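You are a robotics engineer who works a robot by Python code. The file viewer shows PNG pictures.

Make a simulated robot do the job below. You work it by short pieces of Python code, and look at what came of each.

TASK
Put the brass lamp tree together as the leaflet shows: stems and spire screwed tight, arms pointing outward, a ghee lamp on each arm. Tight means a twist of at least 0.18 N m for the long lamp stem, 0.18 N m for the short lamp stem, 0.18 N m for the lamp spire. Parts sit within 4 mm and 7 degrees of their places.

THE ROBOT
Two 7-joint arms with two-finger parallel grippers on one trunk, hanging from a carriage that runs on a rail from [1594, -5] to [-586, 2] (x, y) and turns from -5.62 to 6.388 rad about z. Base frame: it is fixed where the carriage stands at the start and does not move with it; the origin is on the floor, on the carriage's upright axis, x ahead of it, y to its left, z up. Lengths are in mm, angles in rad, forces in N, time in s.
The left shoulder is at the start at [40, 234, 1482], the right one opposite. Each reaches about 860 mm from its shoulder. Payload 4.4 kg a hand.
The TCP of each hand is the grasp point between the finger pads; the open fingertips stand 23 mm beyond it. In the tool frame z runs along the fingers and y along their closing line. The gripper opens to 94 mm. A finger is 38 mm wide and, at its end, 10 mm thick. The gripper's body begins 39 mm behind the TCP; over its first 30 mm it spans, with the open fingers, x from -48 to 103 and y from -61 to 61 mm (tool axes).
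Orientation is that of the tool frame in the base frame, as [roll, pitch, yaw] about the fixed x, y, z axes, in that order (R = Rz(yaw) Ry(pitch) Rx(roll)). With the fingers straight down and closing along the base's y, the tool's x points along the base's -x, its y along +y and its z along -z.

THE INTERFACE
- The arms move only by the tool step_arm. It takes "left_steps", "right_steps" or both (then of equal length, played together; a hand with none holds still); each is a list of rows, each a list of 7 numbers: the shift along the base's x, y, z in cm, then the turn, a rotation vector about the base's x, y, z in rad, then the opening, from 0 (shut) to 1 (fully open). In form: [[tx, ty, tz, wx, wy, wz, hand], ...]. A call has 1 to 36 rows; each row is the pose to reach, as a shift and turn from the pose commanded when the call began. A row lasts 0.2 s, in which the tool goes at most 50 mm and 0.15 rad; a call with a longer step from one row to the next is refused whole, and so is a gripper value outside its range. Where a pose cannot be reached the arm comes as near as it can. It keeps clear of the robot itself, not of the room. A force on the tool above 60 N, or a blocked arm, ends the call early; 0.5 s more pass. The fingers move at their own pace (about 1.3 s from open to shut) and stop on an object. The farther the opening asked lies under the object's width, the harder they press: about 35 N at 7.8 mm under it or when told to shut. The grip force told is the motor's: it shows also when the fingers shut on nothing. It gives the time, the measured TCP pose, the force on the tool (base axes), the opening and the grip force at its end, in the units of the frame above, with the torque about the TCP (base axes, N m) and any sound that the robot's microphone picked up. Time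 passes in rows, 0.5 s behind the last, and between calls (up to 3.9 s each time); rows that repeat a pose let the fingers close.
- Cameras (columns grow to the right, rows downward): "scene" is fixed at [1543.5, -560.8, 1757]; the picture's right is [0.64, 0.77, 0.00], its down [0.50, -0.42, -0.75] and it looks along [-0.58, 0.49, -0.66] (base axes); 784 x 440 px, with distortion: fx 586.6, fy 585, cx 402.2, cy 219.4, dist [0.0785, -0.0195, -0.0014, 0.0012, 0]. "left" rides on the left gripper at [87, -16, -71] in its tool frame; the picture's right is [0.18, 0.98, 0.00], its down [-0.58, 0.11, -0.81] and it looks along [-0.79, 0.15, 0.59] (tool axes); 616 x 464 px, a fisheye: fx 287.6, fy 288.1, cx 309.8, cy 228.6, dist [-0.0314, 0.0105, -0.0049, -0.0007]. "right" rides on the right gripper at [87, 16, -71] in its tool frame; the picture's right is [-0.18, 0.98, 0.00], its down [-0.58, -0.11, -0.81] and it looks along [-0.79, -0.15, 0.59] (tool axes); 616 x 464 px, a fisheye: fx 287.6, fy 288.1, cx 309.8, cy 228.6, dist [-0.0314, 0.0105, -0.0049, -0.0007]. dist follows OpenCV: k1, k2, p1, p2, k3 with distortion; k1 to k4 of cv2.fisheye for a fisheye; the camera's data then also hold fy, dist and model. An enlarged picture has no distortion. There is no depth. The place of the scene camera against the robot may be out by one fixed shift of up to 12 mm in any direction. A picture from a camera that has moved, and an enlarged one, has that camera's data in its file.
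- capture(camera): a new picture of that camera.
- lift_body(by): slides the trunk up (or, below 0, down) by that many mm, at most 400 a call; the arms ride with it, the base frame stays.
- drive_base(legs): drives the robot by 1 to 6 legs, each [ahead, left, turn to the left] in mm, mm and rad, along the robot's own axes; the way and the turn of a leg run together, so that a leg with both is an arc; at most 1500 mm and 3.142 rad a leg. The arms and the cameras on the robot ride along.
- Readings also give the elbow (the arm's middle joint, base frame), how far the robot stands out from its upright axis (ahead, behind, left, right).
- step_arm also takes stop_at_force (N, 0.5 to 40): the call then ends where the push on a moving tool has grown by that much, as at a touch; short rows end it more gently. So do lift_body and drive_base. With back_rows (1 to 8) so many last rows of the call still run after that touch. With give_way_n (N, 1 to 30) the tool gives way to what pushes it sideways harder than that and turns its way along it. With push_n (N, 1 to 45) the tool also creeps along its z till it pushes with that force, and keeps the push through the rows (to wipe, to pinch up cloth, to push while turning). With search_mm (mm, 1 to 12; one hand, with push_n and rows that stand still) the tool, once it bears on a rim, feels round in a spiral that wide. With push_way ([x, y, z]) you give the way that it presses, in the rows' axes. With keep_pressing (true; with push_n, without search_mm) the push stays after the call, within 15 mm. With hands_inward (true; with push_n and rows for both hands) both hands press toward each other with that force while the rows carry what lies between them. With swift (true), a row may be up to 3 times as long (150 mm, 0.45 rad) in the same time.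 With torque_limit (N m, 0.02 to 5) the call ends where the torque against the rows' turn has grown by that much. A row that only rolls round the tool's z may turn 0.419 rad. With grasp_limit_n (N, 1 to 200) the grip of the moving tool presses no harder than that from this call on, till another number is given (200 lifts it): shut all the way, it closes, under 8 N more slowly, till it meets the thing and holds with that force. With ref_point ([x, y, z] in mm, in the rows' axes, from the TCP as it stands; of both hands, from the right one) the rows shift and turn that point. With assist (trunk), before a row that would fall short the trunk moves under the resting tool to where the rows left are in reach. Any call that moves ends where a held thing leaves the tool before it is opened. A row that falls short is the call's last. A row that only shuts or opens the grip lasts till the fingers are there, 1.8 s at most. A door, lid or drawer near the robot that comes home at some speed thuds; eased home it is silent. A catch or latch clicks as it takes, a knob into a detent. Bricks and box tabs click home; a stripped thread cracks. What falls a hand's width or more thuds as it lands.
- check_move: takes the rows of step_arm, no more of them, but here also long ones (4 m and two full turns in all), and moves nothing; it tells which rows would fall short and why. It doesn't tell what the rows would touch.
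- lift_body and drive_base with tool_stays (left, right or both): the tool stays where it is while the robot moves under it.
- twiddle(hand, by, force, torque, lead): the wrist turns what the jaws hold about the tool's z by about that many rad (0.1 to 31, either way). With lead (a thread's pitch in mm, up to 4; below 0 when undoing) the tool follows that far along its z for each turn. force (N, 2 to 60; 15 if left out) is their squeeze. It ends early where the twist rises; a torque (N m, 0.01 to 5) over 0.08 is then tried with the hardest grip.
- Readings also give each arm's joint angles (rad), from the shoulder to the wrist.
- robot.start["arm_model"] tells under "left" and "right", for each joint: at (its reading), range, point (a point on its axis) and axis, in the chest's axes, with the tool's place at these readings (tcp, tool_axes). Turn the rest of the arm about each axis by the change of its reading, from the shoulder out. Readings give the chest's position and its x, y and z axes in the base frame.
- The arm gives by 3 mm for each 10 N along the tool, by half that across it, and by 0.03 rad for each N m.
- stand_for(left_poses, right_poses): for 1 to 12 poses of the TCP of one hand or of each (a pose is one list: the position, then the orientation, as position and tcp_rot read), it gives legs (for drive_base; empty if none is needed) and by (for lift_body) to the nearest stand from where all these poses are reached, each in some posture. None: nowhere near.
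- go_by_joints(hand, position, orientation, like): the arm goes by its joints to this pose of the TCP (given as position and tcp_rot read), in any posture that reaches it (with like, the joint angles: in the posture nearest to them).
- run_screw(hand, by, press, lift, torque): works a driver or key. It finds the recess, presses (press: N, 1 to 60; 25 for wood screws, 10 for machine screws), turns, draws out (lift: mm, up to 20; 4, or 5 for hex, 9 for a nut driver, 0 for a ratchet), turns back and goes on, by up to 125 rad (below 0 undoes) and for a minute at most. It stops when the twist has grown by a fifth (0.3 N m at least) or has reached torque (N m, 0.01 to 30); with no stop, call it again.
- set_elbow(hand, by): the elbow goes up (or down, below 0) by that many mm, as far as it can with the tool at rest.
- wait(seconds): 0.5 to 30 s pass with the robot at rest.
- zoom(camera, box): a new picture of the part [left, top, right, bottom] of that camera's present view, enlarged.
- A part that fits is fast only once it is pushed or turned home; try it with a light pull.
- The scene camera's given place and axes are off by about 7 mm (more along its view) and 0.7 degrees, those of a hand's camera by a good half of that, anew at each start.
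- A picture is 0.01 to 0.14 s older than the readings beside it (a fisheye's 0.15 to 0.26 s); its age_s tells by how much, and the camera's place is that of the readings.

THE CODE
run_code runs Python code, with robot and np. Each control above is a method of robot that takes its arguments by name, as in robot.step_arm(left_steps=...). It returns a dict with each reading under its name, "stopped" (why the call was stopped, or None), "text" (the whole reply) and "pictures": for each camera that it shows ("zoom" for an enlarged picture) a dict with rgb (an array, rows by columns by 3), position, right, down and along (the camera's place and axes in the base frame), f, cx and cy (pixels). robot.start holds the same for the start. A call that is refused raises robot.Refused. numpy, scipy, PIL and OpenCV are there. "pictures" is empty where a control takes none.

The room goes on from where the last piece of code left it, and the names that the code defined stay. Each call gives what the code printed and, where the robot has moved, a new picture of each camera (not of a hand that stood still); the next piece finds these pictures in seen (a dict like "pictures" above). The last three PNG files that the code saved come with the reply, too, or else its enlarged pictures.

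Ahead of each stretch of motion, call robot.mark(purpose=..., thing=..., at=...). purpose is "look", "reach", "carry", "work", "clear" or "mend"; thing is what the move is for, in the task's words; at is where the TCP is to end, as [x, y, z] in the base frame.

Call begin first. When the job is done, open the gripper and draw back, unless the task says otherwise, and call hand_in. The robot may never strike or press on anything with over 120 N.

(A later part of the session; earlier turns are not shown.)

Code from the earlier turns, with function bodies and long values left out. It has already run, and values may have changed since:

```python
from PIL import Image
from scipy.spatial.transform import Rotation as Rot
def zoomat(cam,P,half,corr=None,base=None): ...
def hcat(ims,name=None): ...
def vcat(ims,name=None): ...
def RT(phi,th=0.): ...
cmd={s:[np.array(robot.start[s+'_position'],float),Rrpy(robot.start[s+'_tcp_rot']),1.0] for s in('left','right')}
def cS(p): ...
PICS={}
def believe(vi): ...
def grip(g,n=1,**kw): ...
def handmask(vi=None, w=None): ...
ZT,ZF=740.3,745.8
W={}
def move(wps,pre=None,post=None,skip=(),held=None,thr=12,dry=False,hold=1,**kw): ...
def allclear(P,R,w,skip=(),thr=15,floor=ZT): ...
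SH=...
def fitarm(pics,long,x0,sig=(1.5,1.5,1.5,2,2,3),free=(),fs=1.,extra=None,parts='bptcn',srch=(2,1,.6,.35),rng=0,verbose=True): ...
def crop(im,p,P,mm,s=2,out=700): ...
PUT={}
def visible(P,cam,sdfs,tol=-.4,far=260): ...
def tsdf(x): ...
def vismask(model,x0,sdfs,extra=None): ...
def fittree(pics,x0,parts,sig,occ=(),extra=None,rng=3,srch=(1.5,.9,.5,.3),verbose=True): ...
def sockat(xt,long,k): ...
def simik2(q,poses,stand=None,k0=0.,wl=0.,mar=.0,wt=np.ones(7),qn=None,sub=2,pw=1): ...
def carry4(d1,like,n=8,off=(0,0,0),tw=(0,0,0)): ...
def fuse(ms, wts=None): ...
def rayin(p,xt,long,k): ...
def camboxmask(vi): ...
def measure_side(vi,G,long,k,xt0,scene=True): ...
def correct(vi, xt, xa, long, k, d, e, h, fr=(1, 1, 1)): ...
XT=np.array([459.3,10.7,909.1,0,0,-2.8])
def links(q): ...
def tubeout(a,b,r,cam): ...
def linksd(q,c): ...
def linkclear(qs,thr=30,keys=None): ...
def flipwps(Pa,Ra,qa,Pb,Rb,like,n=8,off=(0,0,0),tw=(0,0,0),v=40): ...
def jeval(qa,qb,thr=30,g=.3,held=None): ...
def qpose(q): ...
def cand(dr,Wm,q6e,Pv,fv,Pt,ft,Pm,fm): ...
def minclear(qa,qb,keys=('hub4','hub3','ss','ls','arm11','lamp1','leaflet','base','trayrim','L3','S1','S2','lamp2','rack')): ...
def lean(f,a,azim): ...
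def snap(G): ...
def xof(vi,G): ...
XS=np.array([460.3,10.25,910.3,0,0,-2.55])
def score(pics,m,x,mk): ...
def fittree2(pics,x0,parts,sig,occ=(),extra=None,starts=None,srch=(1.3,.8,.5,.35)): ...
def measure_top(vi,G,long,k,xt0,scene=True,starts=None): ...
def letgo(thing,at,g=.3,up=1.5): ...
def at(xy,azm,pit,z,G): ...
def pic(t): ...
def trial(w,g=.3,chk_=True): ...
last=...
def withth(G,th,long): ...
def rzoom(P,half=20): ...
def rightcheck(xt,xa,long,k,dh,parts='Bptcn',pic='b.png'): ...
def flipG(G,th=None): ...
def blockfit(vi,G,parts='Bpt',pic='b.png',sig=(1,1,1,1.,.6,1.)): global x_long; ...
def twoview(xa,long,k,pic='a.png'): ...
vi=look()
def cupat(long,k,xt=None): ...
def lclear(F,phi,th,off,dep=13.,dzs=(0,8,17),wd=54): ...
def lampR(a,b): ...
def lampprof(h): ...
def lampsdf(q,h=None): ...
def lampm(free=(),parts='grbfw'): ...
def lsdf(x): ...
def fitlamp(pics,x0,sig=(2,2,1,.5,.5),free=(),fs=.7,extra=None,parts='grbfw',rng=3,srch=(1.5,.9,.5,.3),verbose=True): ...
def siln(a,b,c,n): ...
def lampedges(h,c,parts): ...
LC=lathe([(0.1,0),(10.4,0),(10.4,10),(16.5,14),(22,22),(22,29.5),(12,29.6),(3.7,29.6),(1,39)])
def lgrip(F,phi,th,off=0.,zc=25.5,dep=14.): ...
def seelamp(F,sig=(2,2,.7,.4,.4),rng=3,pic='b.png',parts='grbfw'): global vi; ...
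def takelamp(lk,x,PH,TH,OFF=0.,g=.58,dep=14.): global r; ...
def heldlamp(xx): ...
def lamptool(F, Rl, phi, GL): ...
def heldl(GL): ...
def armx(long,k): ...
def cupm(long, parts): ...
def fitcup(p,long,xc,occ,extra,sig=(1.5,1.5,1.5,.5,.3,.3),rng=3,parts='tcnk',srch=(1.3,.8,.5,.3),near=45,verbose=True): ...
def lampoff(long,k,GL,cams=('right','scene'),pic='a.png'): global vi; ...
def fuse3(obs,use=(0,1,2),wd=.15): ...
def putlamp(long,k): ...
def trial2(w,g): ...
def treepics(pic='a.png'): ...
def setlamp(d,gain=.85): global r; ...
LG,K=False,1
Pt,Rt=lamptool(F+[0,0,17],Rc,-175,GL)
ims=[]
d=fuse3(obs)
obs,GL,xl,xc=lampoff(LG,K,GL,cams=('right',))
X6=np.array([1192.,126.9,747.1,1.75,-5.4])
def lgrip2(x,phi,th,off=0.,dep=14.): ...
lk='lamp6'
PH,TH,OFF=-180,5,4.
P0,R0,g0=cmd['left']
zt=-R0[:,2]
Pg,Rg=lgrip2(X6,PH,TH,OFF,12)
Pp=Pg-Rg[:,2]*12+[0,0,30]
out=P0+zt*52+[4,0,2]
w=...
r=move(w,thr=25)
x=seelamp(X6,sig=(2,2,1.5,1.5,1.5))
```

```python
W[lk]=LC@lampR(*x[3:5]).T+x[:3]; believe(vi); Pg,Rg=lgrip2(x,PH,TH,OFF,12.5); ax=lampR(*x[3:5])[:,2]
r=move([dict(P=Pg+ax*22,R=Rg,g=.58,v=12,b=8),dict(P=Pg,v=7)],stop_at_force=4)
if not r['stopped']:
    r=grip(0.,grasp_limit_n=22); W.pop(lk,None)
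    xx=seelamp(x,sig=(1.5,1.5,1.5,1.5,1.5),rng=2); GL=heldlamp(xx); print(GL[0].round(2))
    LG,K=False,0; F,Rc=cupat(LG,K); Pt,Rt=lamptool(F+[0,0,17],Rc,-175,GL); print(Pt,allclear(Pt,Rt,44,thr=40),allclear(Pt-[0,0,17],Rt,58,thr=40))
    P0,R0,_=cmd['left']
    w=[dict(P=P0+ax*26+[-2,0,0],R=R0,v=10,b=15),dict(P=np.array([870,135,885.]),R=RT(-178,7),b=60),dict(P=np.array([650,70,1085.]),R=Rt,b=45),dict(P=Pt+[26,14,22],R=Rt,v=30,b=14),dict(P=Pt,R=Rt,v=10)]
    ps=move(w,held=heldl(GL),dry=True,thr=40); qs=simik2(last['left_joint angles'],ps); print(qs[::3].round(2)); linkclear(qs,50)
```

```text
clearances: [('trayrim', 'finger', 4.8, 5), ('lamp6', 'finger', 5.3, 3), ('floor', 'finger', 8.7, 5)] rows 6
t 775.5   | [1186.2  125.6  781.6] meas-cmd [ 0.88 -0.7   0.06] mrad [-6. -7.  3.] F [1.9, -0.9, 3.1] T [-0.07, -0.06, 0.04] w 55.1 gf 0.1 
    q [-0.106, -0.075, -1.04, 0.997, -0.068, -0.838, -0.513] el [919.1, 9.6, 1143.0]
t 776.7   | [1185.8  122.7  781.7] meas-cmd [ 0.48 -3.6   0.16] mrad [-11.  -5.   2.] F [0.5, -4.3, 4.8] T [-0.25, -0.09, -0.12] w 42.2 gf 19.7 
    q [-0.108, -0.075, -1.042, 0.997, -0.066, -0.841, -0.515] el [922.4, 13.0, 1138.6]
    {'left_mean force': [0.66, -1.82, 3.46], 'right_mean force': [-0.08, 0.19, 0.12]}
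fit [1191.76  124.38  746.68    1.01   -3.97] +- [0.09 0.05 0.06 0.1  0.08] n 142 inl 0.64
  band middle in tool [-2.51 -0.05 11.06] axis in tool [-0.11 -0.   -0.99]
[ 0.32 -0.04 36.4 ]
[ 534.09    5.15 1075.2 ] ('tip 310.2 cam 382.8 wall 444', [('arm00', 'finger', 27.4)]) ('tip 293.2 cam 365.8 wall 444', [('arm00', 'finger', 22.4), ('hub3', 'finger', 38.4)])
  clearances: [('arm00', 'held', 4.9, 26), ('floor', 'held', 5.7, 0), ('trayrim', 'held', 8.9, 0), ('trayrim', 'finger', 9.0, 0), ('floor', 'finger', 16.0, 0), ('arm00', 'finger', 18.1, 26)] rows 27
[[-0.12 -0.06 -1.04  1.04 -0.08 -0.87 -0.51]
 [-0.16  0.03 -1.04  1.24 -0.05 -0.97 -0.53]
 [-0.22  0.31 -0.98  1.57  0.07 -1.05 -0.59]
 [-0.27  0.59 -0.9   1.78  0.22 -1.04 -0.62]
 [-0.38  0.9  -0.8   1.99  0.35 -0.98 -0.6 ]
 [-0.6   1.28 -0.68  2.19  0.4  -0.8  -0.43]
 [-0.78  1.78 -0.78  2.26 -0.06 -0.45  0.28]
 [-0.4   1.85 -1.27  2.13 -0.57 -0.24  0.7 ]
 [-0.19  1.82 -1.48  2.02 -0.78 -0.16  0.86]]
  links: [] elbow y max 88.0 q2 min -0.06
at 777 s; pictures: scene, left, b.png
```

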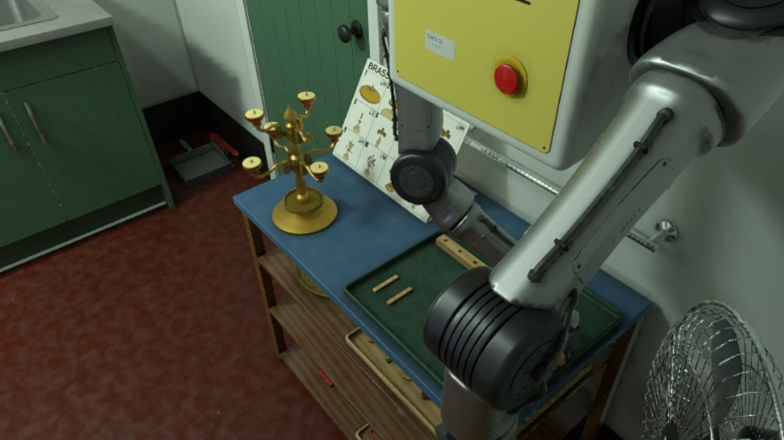

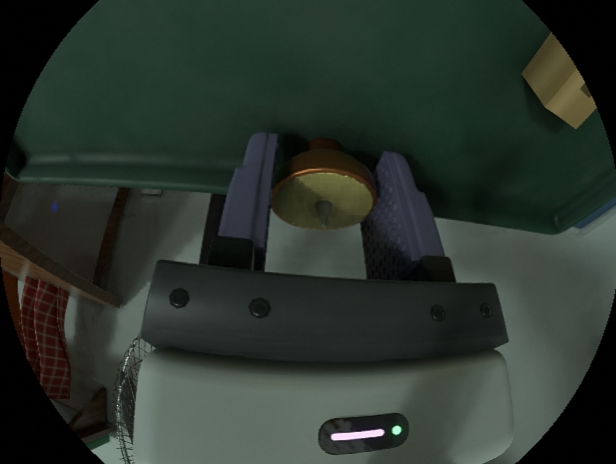

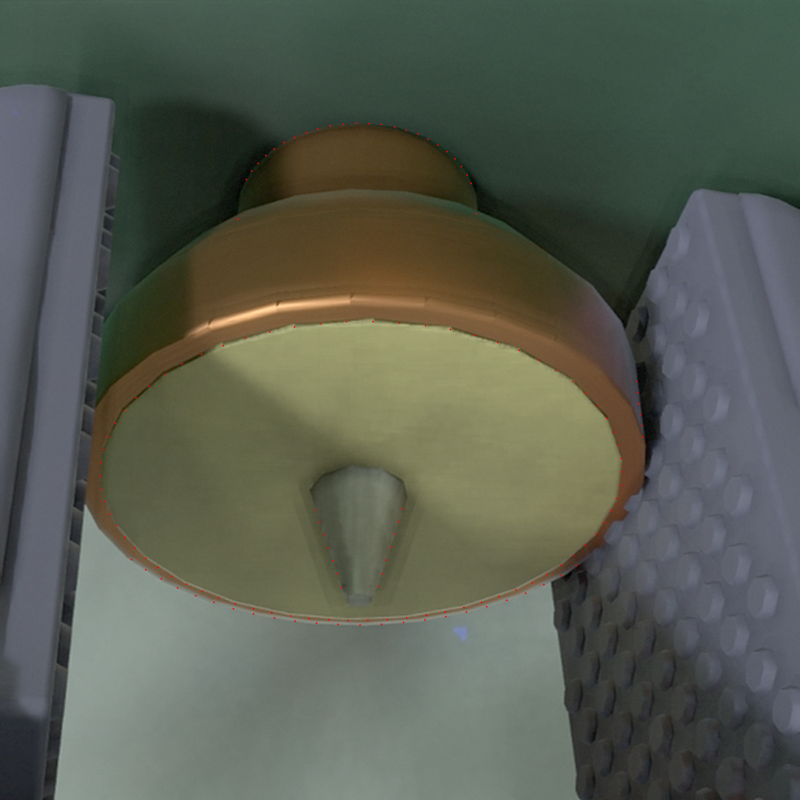

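```python
robot.mark(purpose='carry',thing='ghee lamp',at=[float(v) for v in np.round(Pt-[0,0,17])])
r=move(w,held=heldl(GL),thr=15)
if not r['stopped']: obs,GL,xl,xc=lampoff(LG,K,GL); print(fuse3(obs),fuse3(obs,(0,1),wd=.04))
```

```text
clearances: [('arm00', 'held', 4.9, 26), ('floor', 'held', 5.7, 0), ('trayrim', 'held', 8.9, 0), ('trayrim', 'finger', 9.0, 0)] rows 27
t 783.0   | [ 533.2    6.2 1074.6] meas-cmd [-0.89  1.05 -0.6 ] mrad [ 0. -4.  3.] F [0.1, 0.1, -0.7] T [-0.02, -0.03, -0.01] w 42.1 gf 19.4 
    q [0.028, 1.787, -1.667, 1.957, -0.782, -0.105, 0.827] el [496.0, 26.9, 1563.2]
fit [ 536.66    6.36 1038.54    0.29    1.01] +- [0.1  0.06 0.08 0.1  0.08] n 143 inl 0.65
  foot in tool [ 0.61 -0.03 36.24] change [ 0.29  0.01 -0.16]
fit [ 538.58    6.67 1021.81   -3.24    1.26   -0.04] +- [0.31 0.1  0.43 0.28 0.28 0.19] n 86 inl 0.72
  hand: foot - cup [-1.92 -0.31 16.73] ray [-0.61 -0.2   0.76]
  right - hand: across 0.53 (dir [0.3  0.95]) up 1.02  n 138 93
  scene - hand: across 1.15 (dir [0.49 0.87]) up -1.52  n 92 97
[-0.68 -0.12 16.47] [-2.19 -0.09 17.55]
at 783 s; pictures: scene, left, a.png
```

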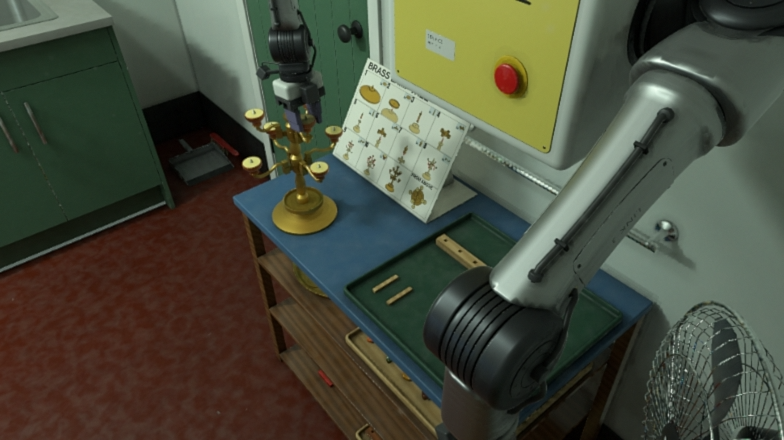

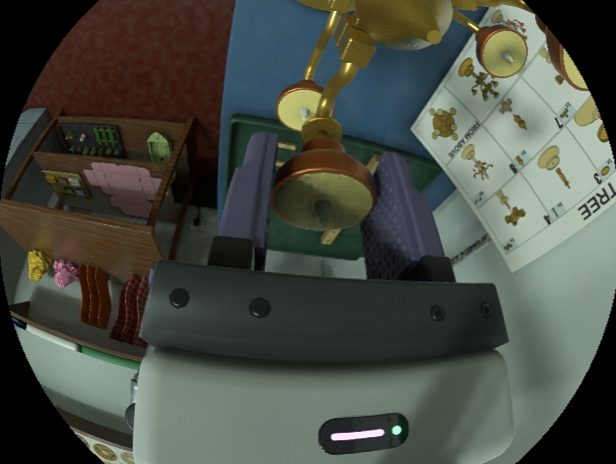

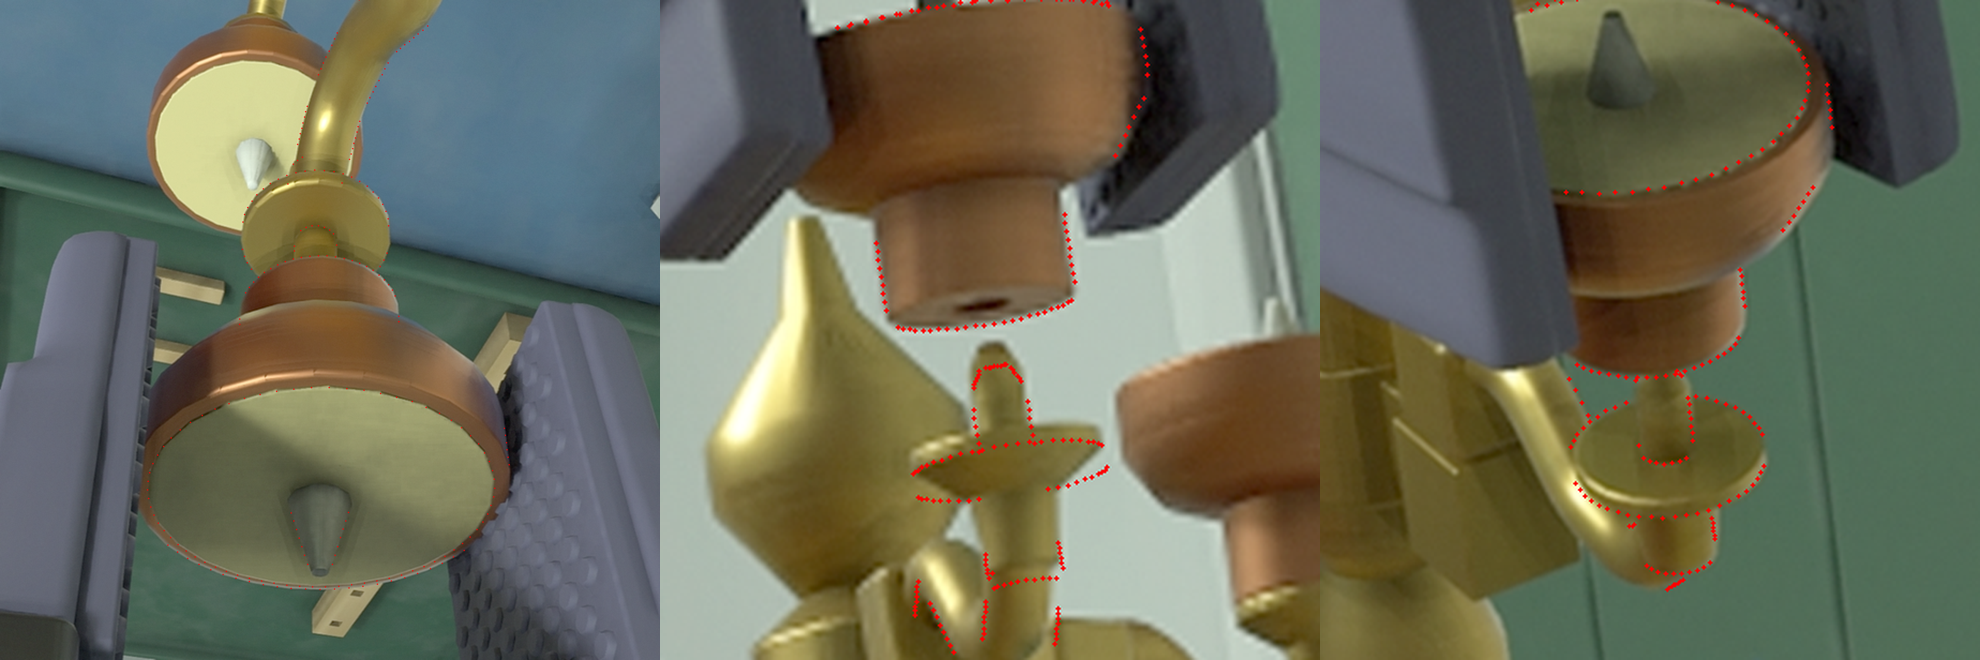

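```python
d=fuse3(obs,(0,2),wd=.04); print(d); setlamp(d,.85)
obs,GL,xl,xc=lampoff(LG,K,GL); print(fuse3(obs,(0,2),wd=.04))
```

```text
[-0.77  0.18 15.4 ]
  correction [ 0.85 -0.16]
t 787.0 STOP: stopped in row 15 (left hand): the force on the tool changed by as much as was asked; the commanded pose now lies on the row's line, as far along as the tool got | [ 534.5    5.2 1059. ] meas-cmd [-0.31  0.19 -0.02] mrad [ 2. -3.  3.] F [0.8, -0.1, 2.3] T [-0.01, 0.01, 0.01] w 42.1 gf 19.8 
    q [0.009, 1.744, -1.653, 1.923, -0.761, -0.117, 0.813] el [493.5, 23.7, 1545.1]
    went -15.7
fit [ 538.12    5.95 1023.19    0.42    0.87] +- [0.11 0.06 0.08 0.11 0.08] n 144 inl 0.64
  foot in tool [ 0.25  0.12 36.48] change [-0.37  0.15  0.24]
fit [ 538.48    6.39 1022.62   -2.96    1.12    0.14] +- [0.31 0.13 0.42 0.13 0.28 0.17] n 85 inl 0.74
  hand: foot - cup [-0.36 -0.44  0.57] ray [-0.66 -0.22  0.72]
  right - hand: across -0.22 (dir [0.3  0.95]) up 1.53  n 106 79
  scene - hand: across 0.42 (dir [0.49 0.87]) up -0.90  n 48 99
[ 0.26 -0.28 -0.14]
at 788 s; pictures: scene, left, a.png
```

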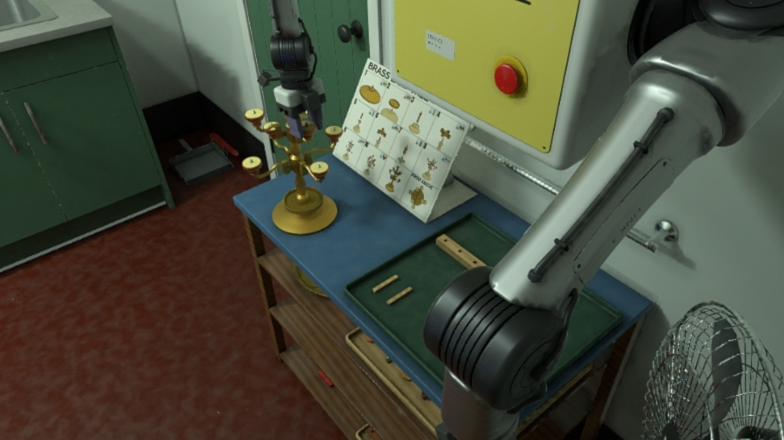

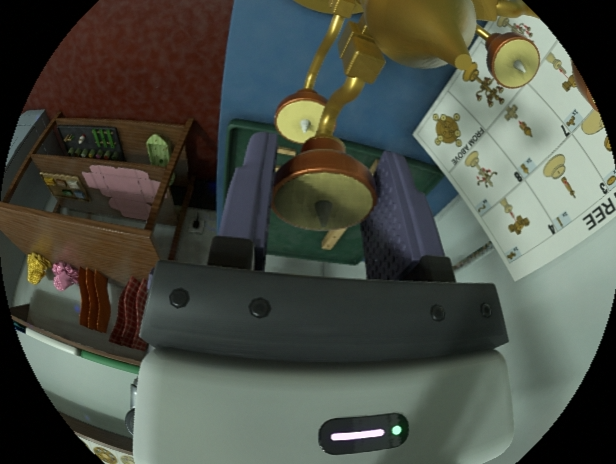

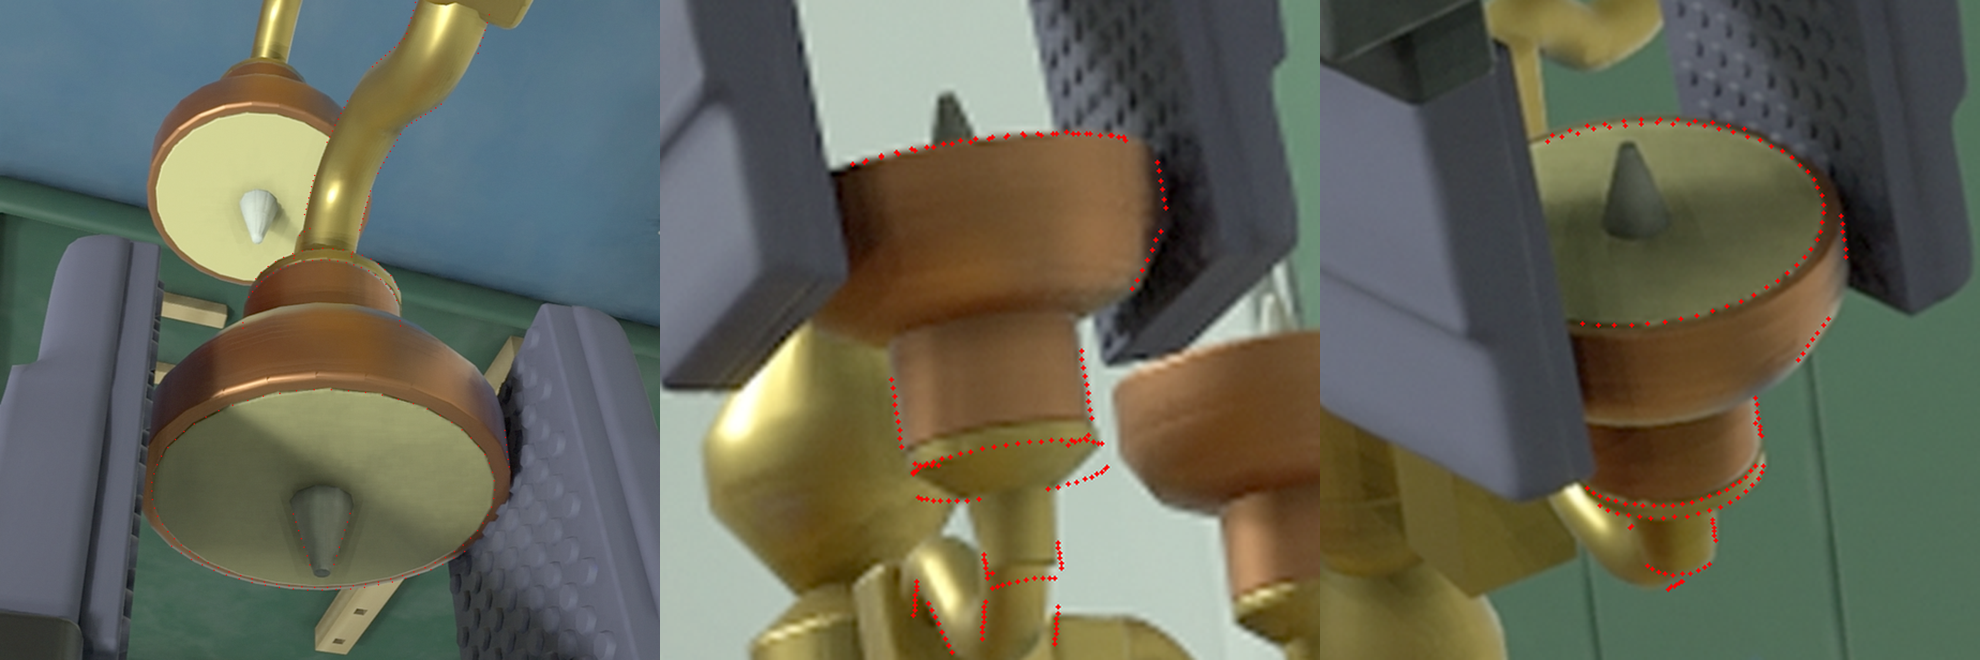

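```python
putlamp(LG,K)
P0,R0,g0=cmd['left']; zt=-R0[:,2]; out=P0+zt*48+[4,0,2]
w=[dict(P=out,R=R0,v=16,b=14),dict(P=np.array([640,70,1100.]),R=R0,v=36,g=.85,b=40),dict(P=np.array([760,140,1010.]),R=R0,g=1.)]
assert trial2(w,.62)
r=letgo('ghee lamp',[760,140,1010],g=.62,up=0)
r=move(w,thr=25)
a=Image.fromarray(rzoom(XT[:3]+[0,0,0],66)['rgb']).rotate(180).resize((950,950),Image.BICUBIC); b=Image.fromarray(zoomat('scene',XT[:3]+[0,0,-5],82,cS)['rgb']); b=b.resize((int(950*b.width/b.height),950),Image.BICUBIC); b=b.crop(((b.width-950)//2,0,(b.width+950)//2,950)); hcat([a,b]).save('a.png')
```

```text
clearances: [('L00', 'finger', 6.9, 0)] rows 13
  links: [] elbow y max 101.0 q2 min 1.24
  end [-0.31  1.24 -0.86  2.2   0.48 -0.93 -0.42]
every row is in reach
  clearances: [('L00', 'finger', 6.9, 0)] rows 13
t 792.1   | [ 760.1  139.  1007.8] meas-cmd [ 0.1 -1.  -2.2] mrad [0. 6. 5.] F [-1.0, -0.7, 0.3] T [0.01, 0.02, 0.04] w 91.6 gf 0.1 
    q [-0.539, 1.14, -0.56, 2.203, 0.504, -1.004, -0.569] el [536.0, -34.9, 1344.9]
at 792 s; pictures: scene, left, a.png
```

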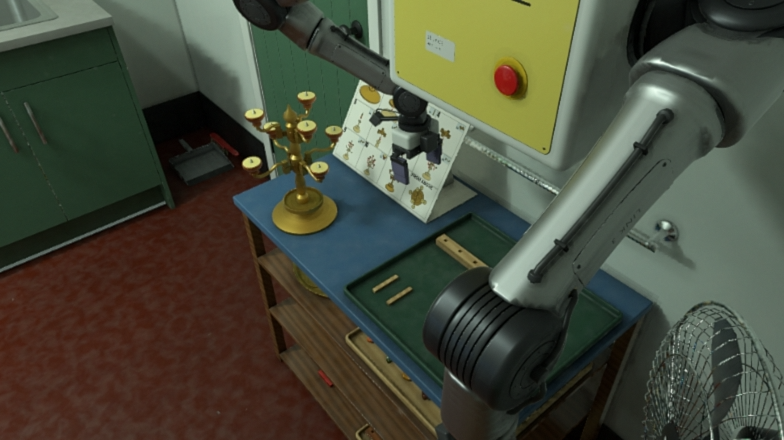

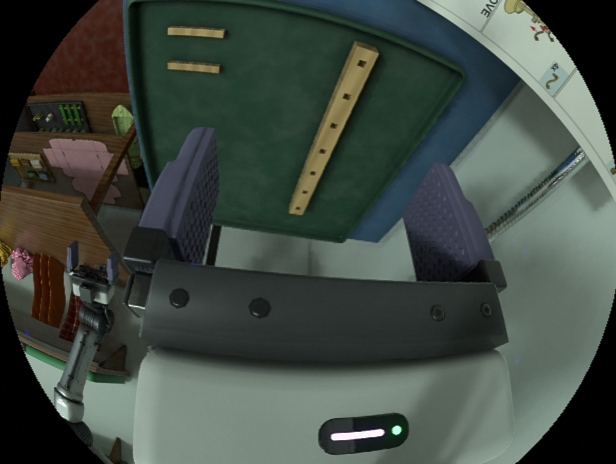

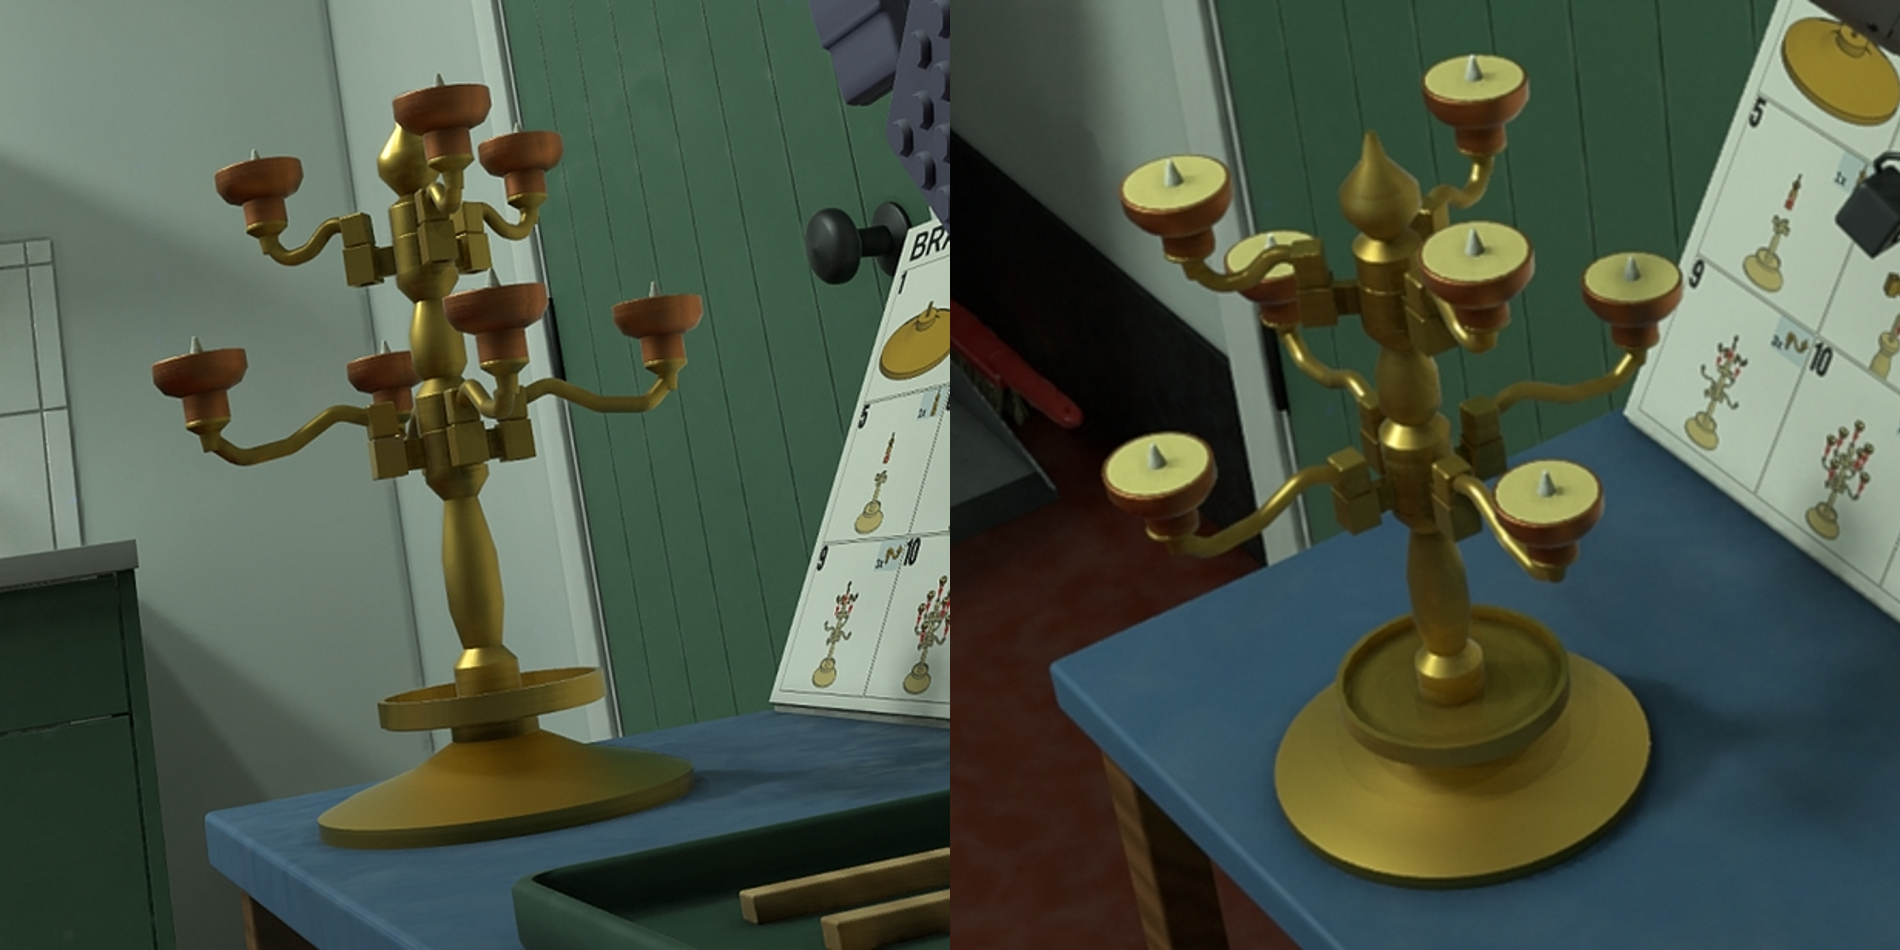

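```python
ps_=zoomat('scene',XT[:3]+[0,0,45],50,cS); xs,_=fittree([ps_],XS,'s43',[1,1,.05,.05,.05,1],rng=1.5)
ims=[]
for long,k in [(True,i) for i in range(4)]+[(False,i) for i in range(3)]:
    O,Ra=sockat(xs,long,k); e=Rot.from_matrix(Ra).as_euler('ZYX',degrees=True); Fn=O+Ra@[SH[long]['S'],0,20.65]; pz=zoomat('scene',Fn+[0,0,5],32,cS)
    old=dict(PUT); PUT.pop((long,k)); sd=tsdf(xs); vis=lambda P,p: visible(P,p['position'],[(sd,.3)])
    x0=np.r_[Fn+[0,0,-1.5 if long else -.8],0,0]; xl,il=fitlamp([pz],x0,(.7,.7,1.5,2,2),extra=[vis],rng=1.5,parts='grbfwm',verbose=False,srch=(1.2,.8,.5))
    xa,ia=fitarm([pz],long,[*O,e[0],1.2,0],sig=(.3,.3,1,1.5,1.5,.7),parts='Btcnk',extra=[lambda P,p: vis(P,p)&visible(P,p['position'],[(lsdf(xl),.5)])],srch=(1.2,.8,.5),verbose=False)
    PUT.clear(); PUT.update(old)
    print('long' if long else 'short',k,'arm off',(xa[:3]-O).round(1),'deg',(xa[3:]-e).round(1),'| lamp foot off',(xl[:3]-Fn).round(1),'tilt %.1f'%np.hypot(*xl[3:5])); ims.append(crop(il[0],pz,Fn+[0,0,12],34,out=480))
ims.append(Image.new('RGB',(480,480))); vcat([hcat(ims[:4]),hcat(ims[4:])]).save('a.png')
now=robot.capture(camera='scene')['pictures']['scene']['rgb']; hcat([Image.fromarray(robot.start['pictures']['scene']['rgb']).resize((980,550)),Image.fromarray(now).resize((980,550))]).save('b.png')
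```

```text
fit [459.29  10.94 910.3   -0.02   0.01  -2.31] +- [0.17 0.1  0.05 0.04 0.05 0.21] n 306 inl 0.72
long 0 arm off [-0.  -0.1 -0.3] deg [-0.7  1.1  0.3] | lamp foot off [ 1.1 -1.8 -1.2] tilt 2.3
long 1 arm off [-0.1 -0.1  0.3] deg [ 0.9  2.5 -0.4] | lamp foot off [ 0.5 -1.  -2. ] tilt 2.2
long 2 arm off [-0.1 -0.1  0.7] deg [-0.1  2.2 -0.1] | lamp foot off [ 1.4 -0.6 -1.6] tilt 0.9
long 3 arm off [-0.1 -0.1  0.9] deg [-0.2  1.9 -0.2] | lamp foot off [ 0.6 -0.9 -0.9] tilt 2.7
short 0 arm off [0.1 0.1 0.1] deg [0.7 1.3 0.2] | lamp foot off [ 1.2 -0.4 -0.4] tilt 2.3
short 1 arm off [0.  0.1 0.5] deg [0.2 0.9 0.3] | lamp foot off [-0.5  0.4 -1. ] tilt 1.9
short 2 arm off [-0.1 -0.2  0.2] deg [-0.4  1.8 -0. ] | lamp foot off [ 0.5 -0.6 -0.9] tilt 2.4
at 792 s; pictures: a.png, b.png
```

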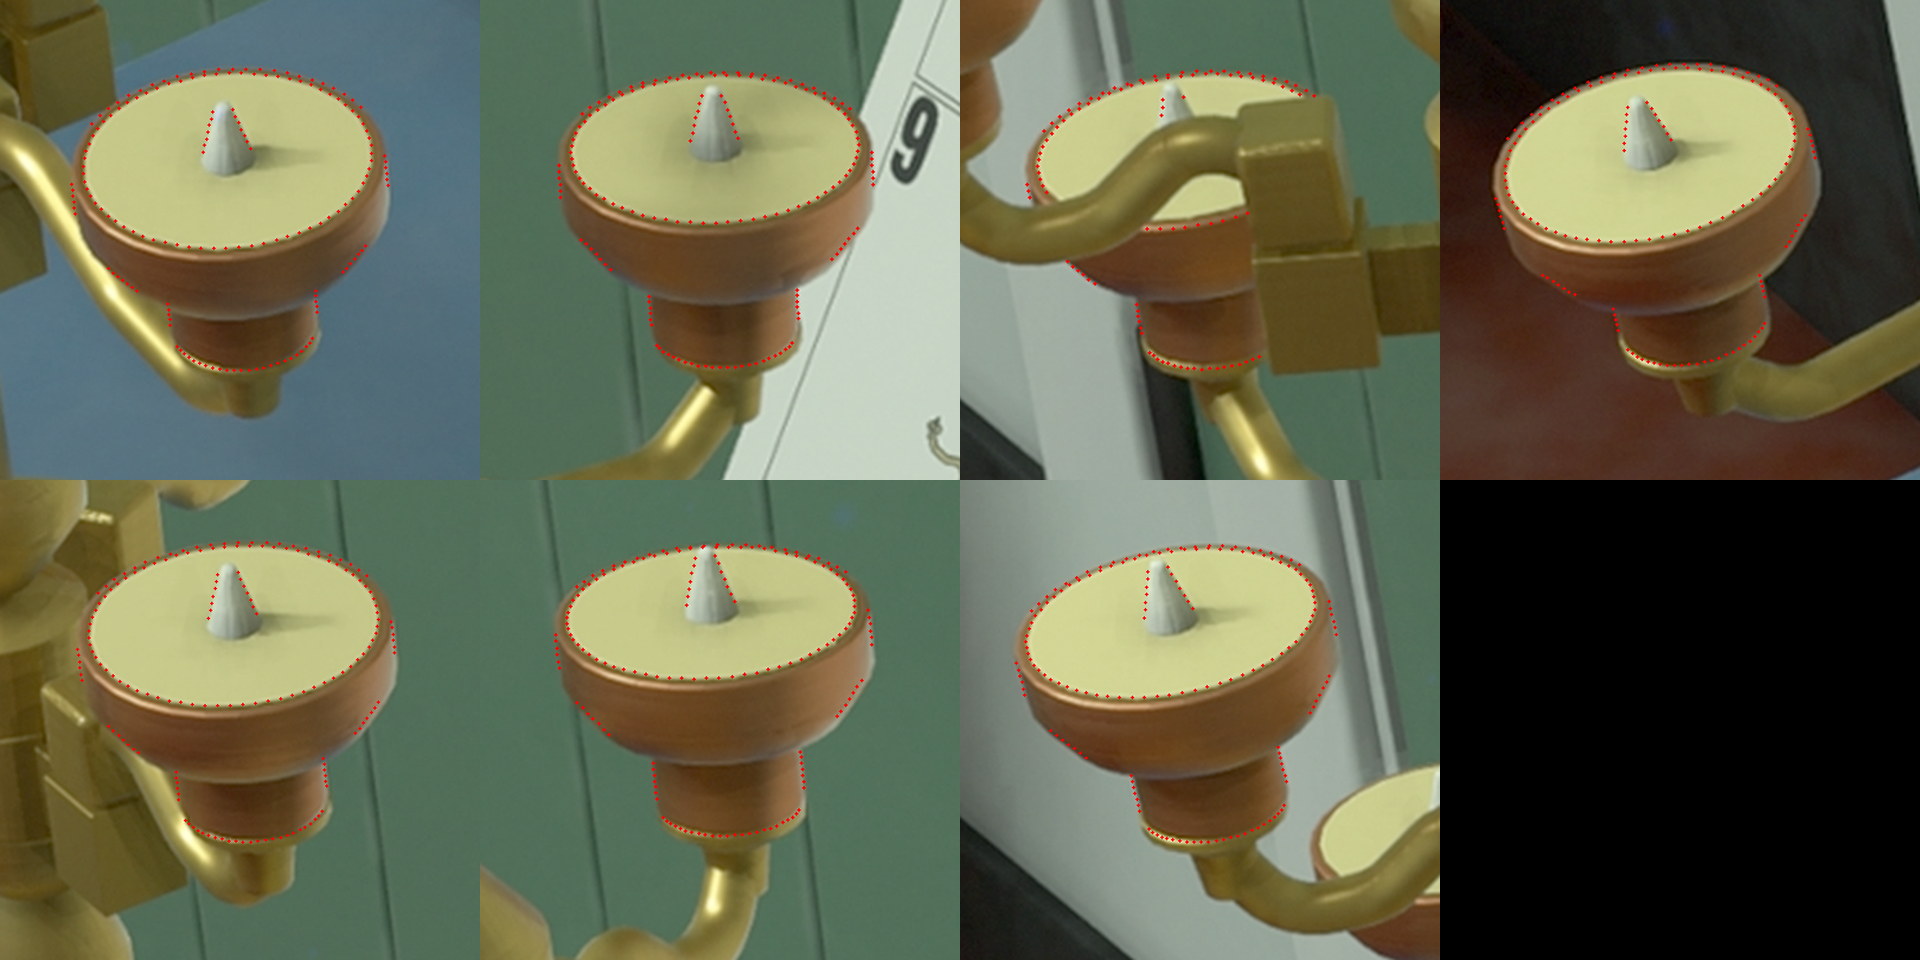

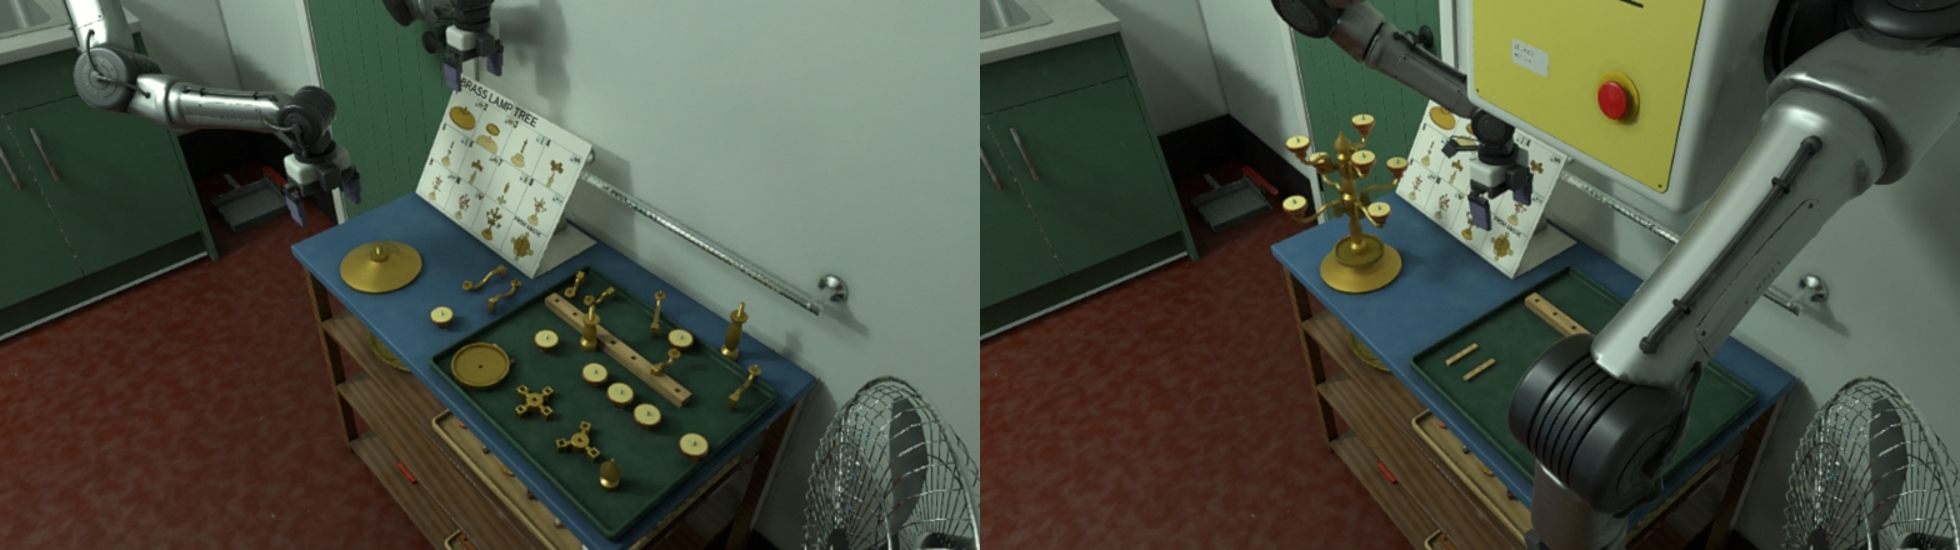

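Request:
hand_in()

```text
Handed in.
```

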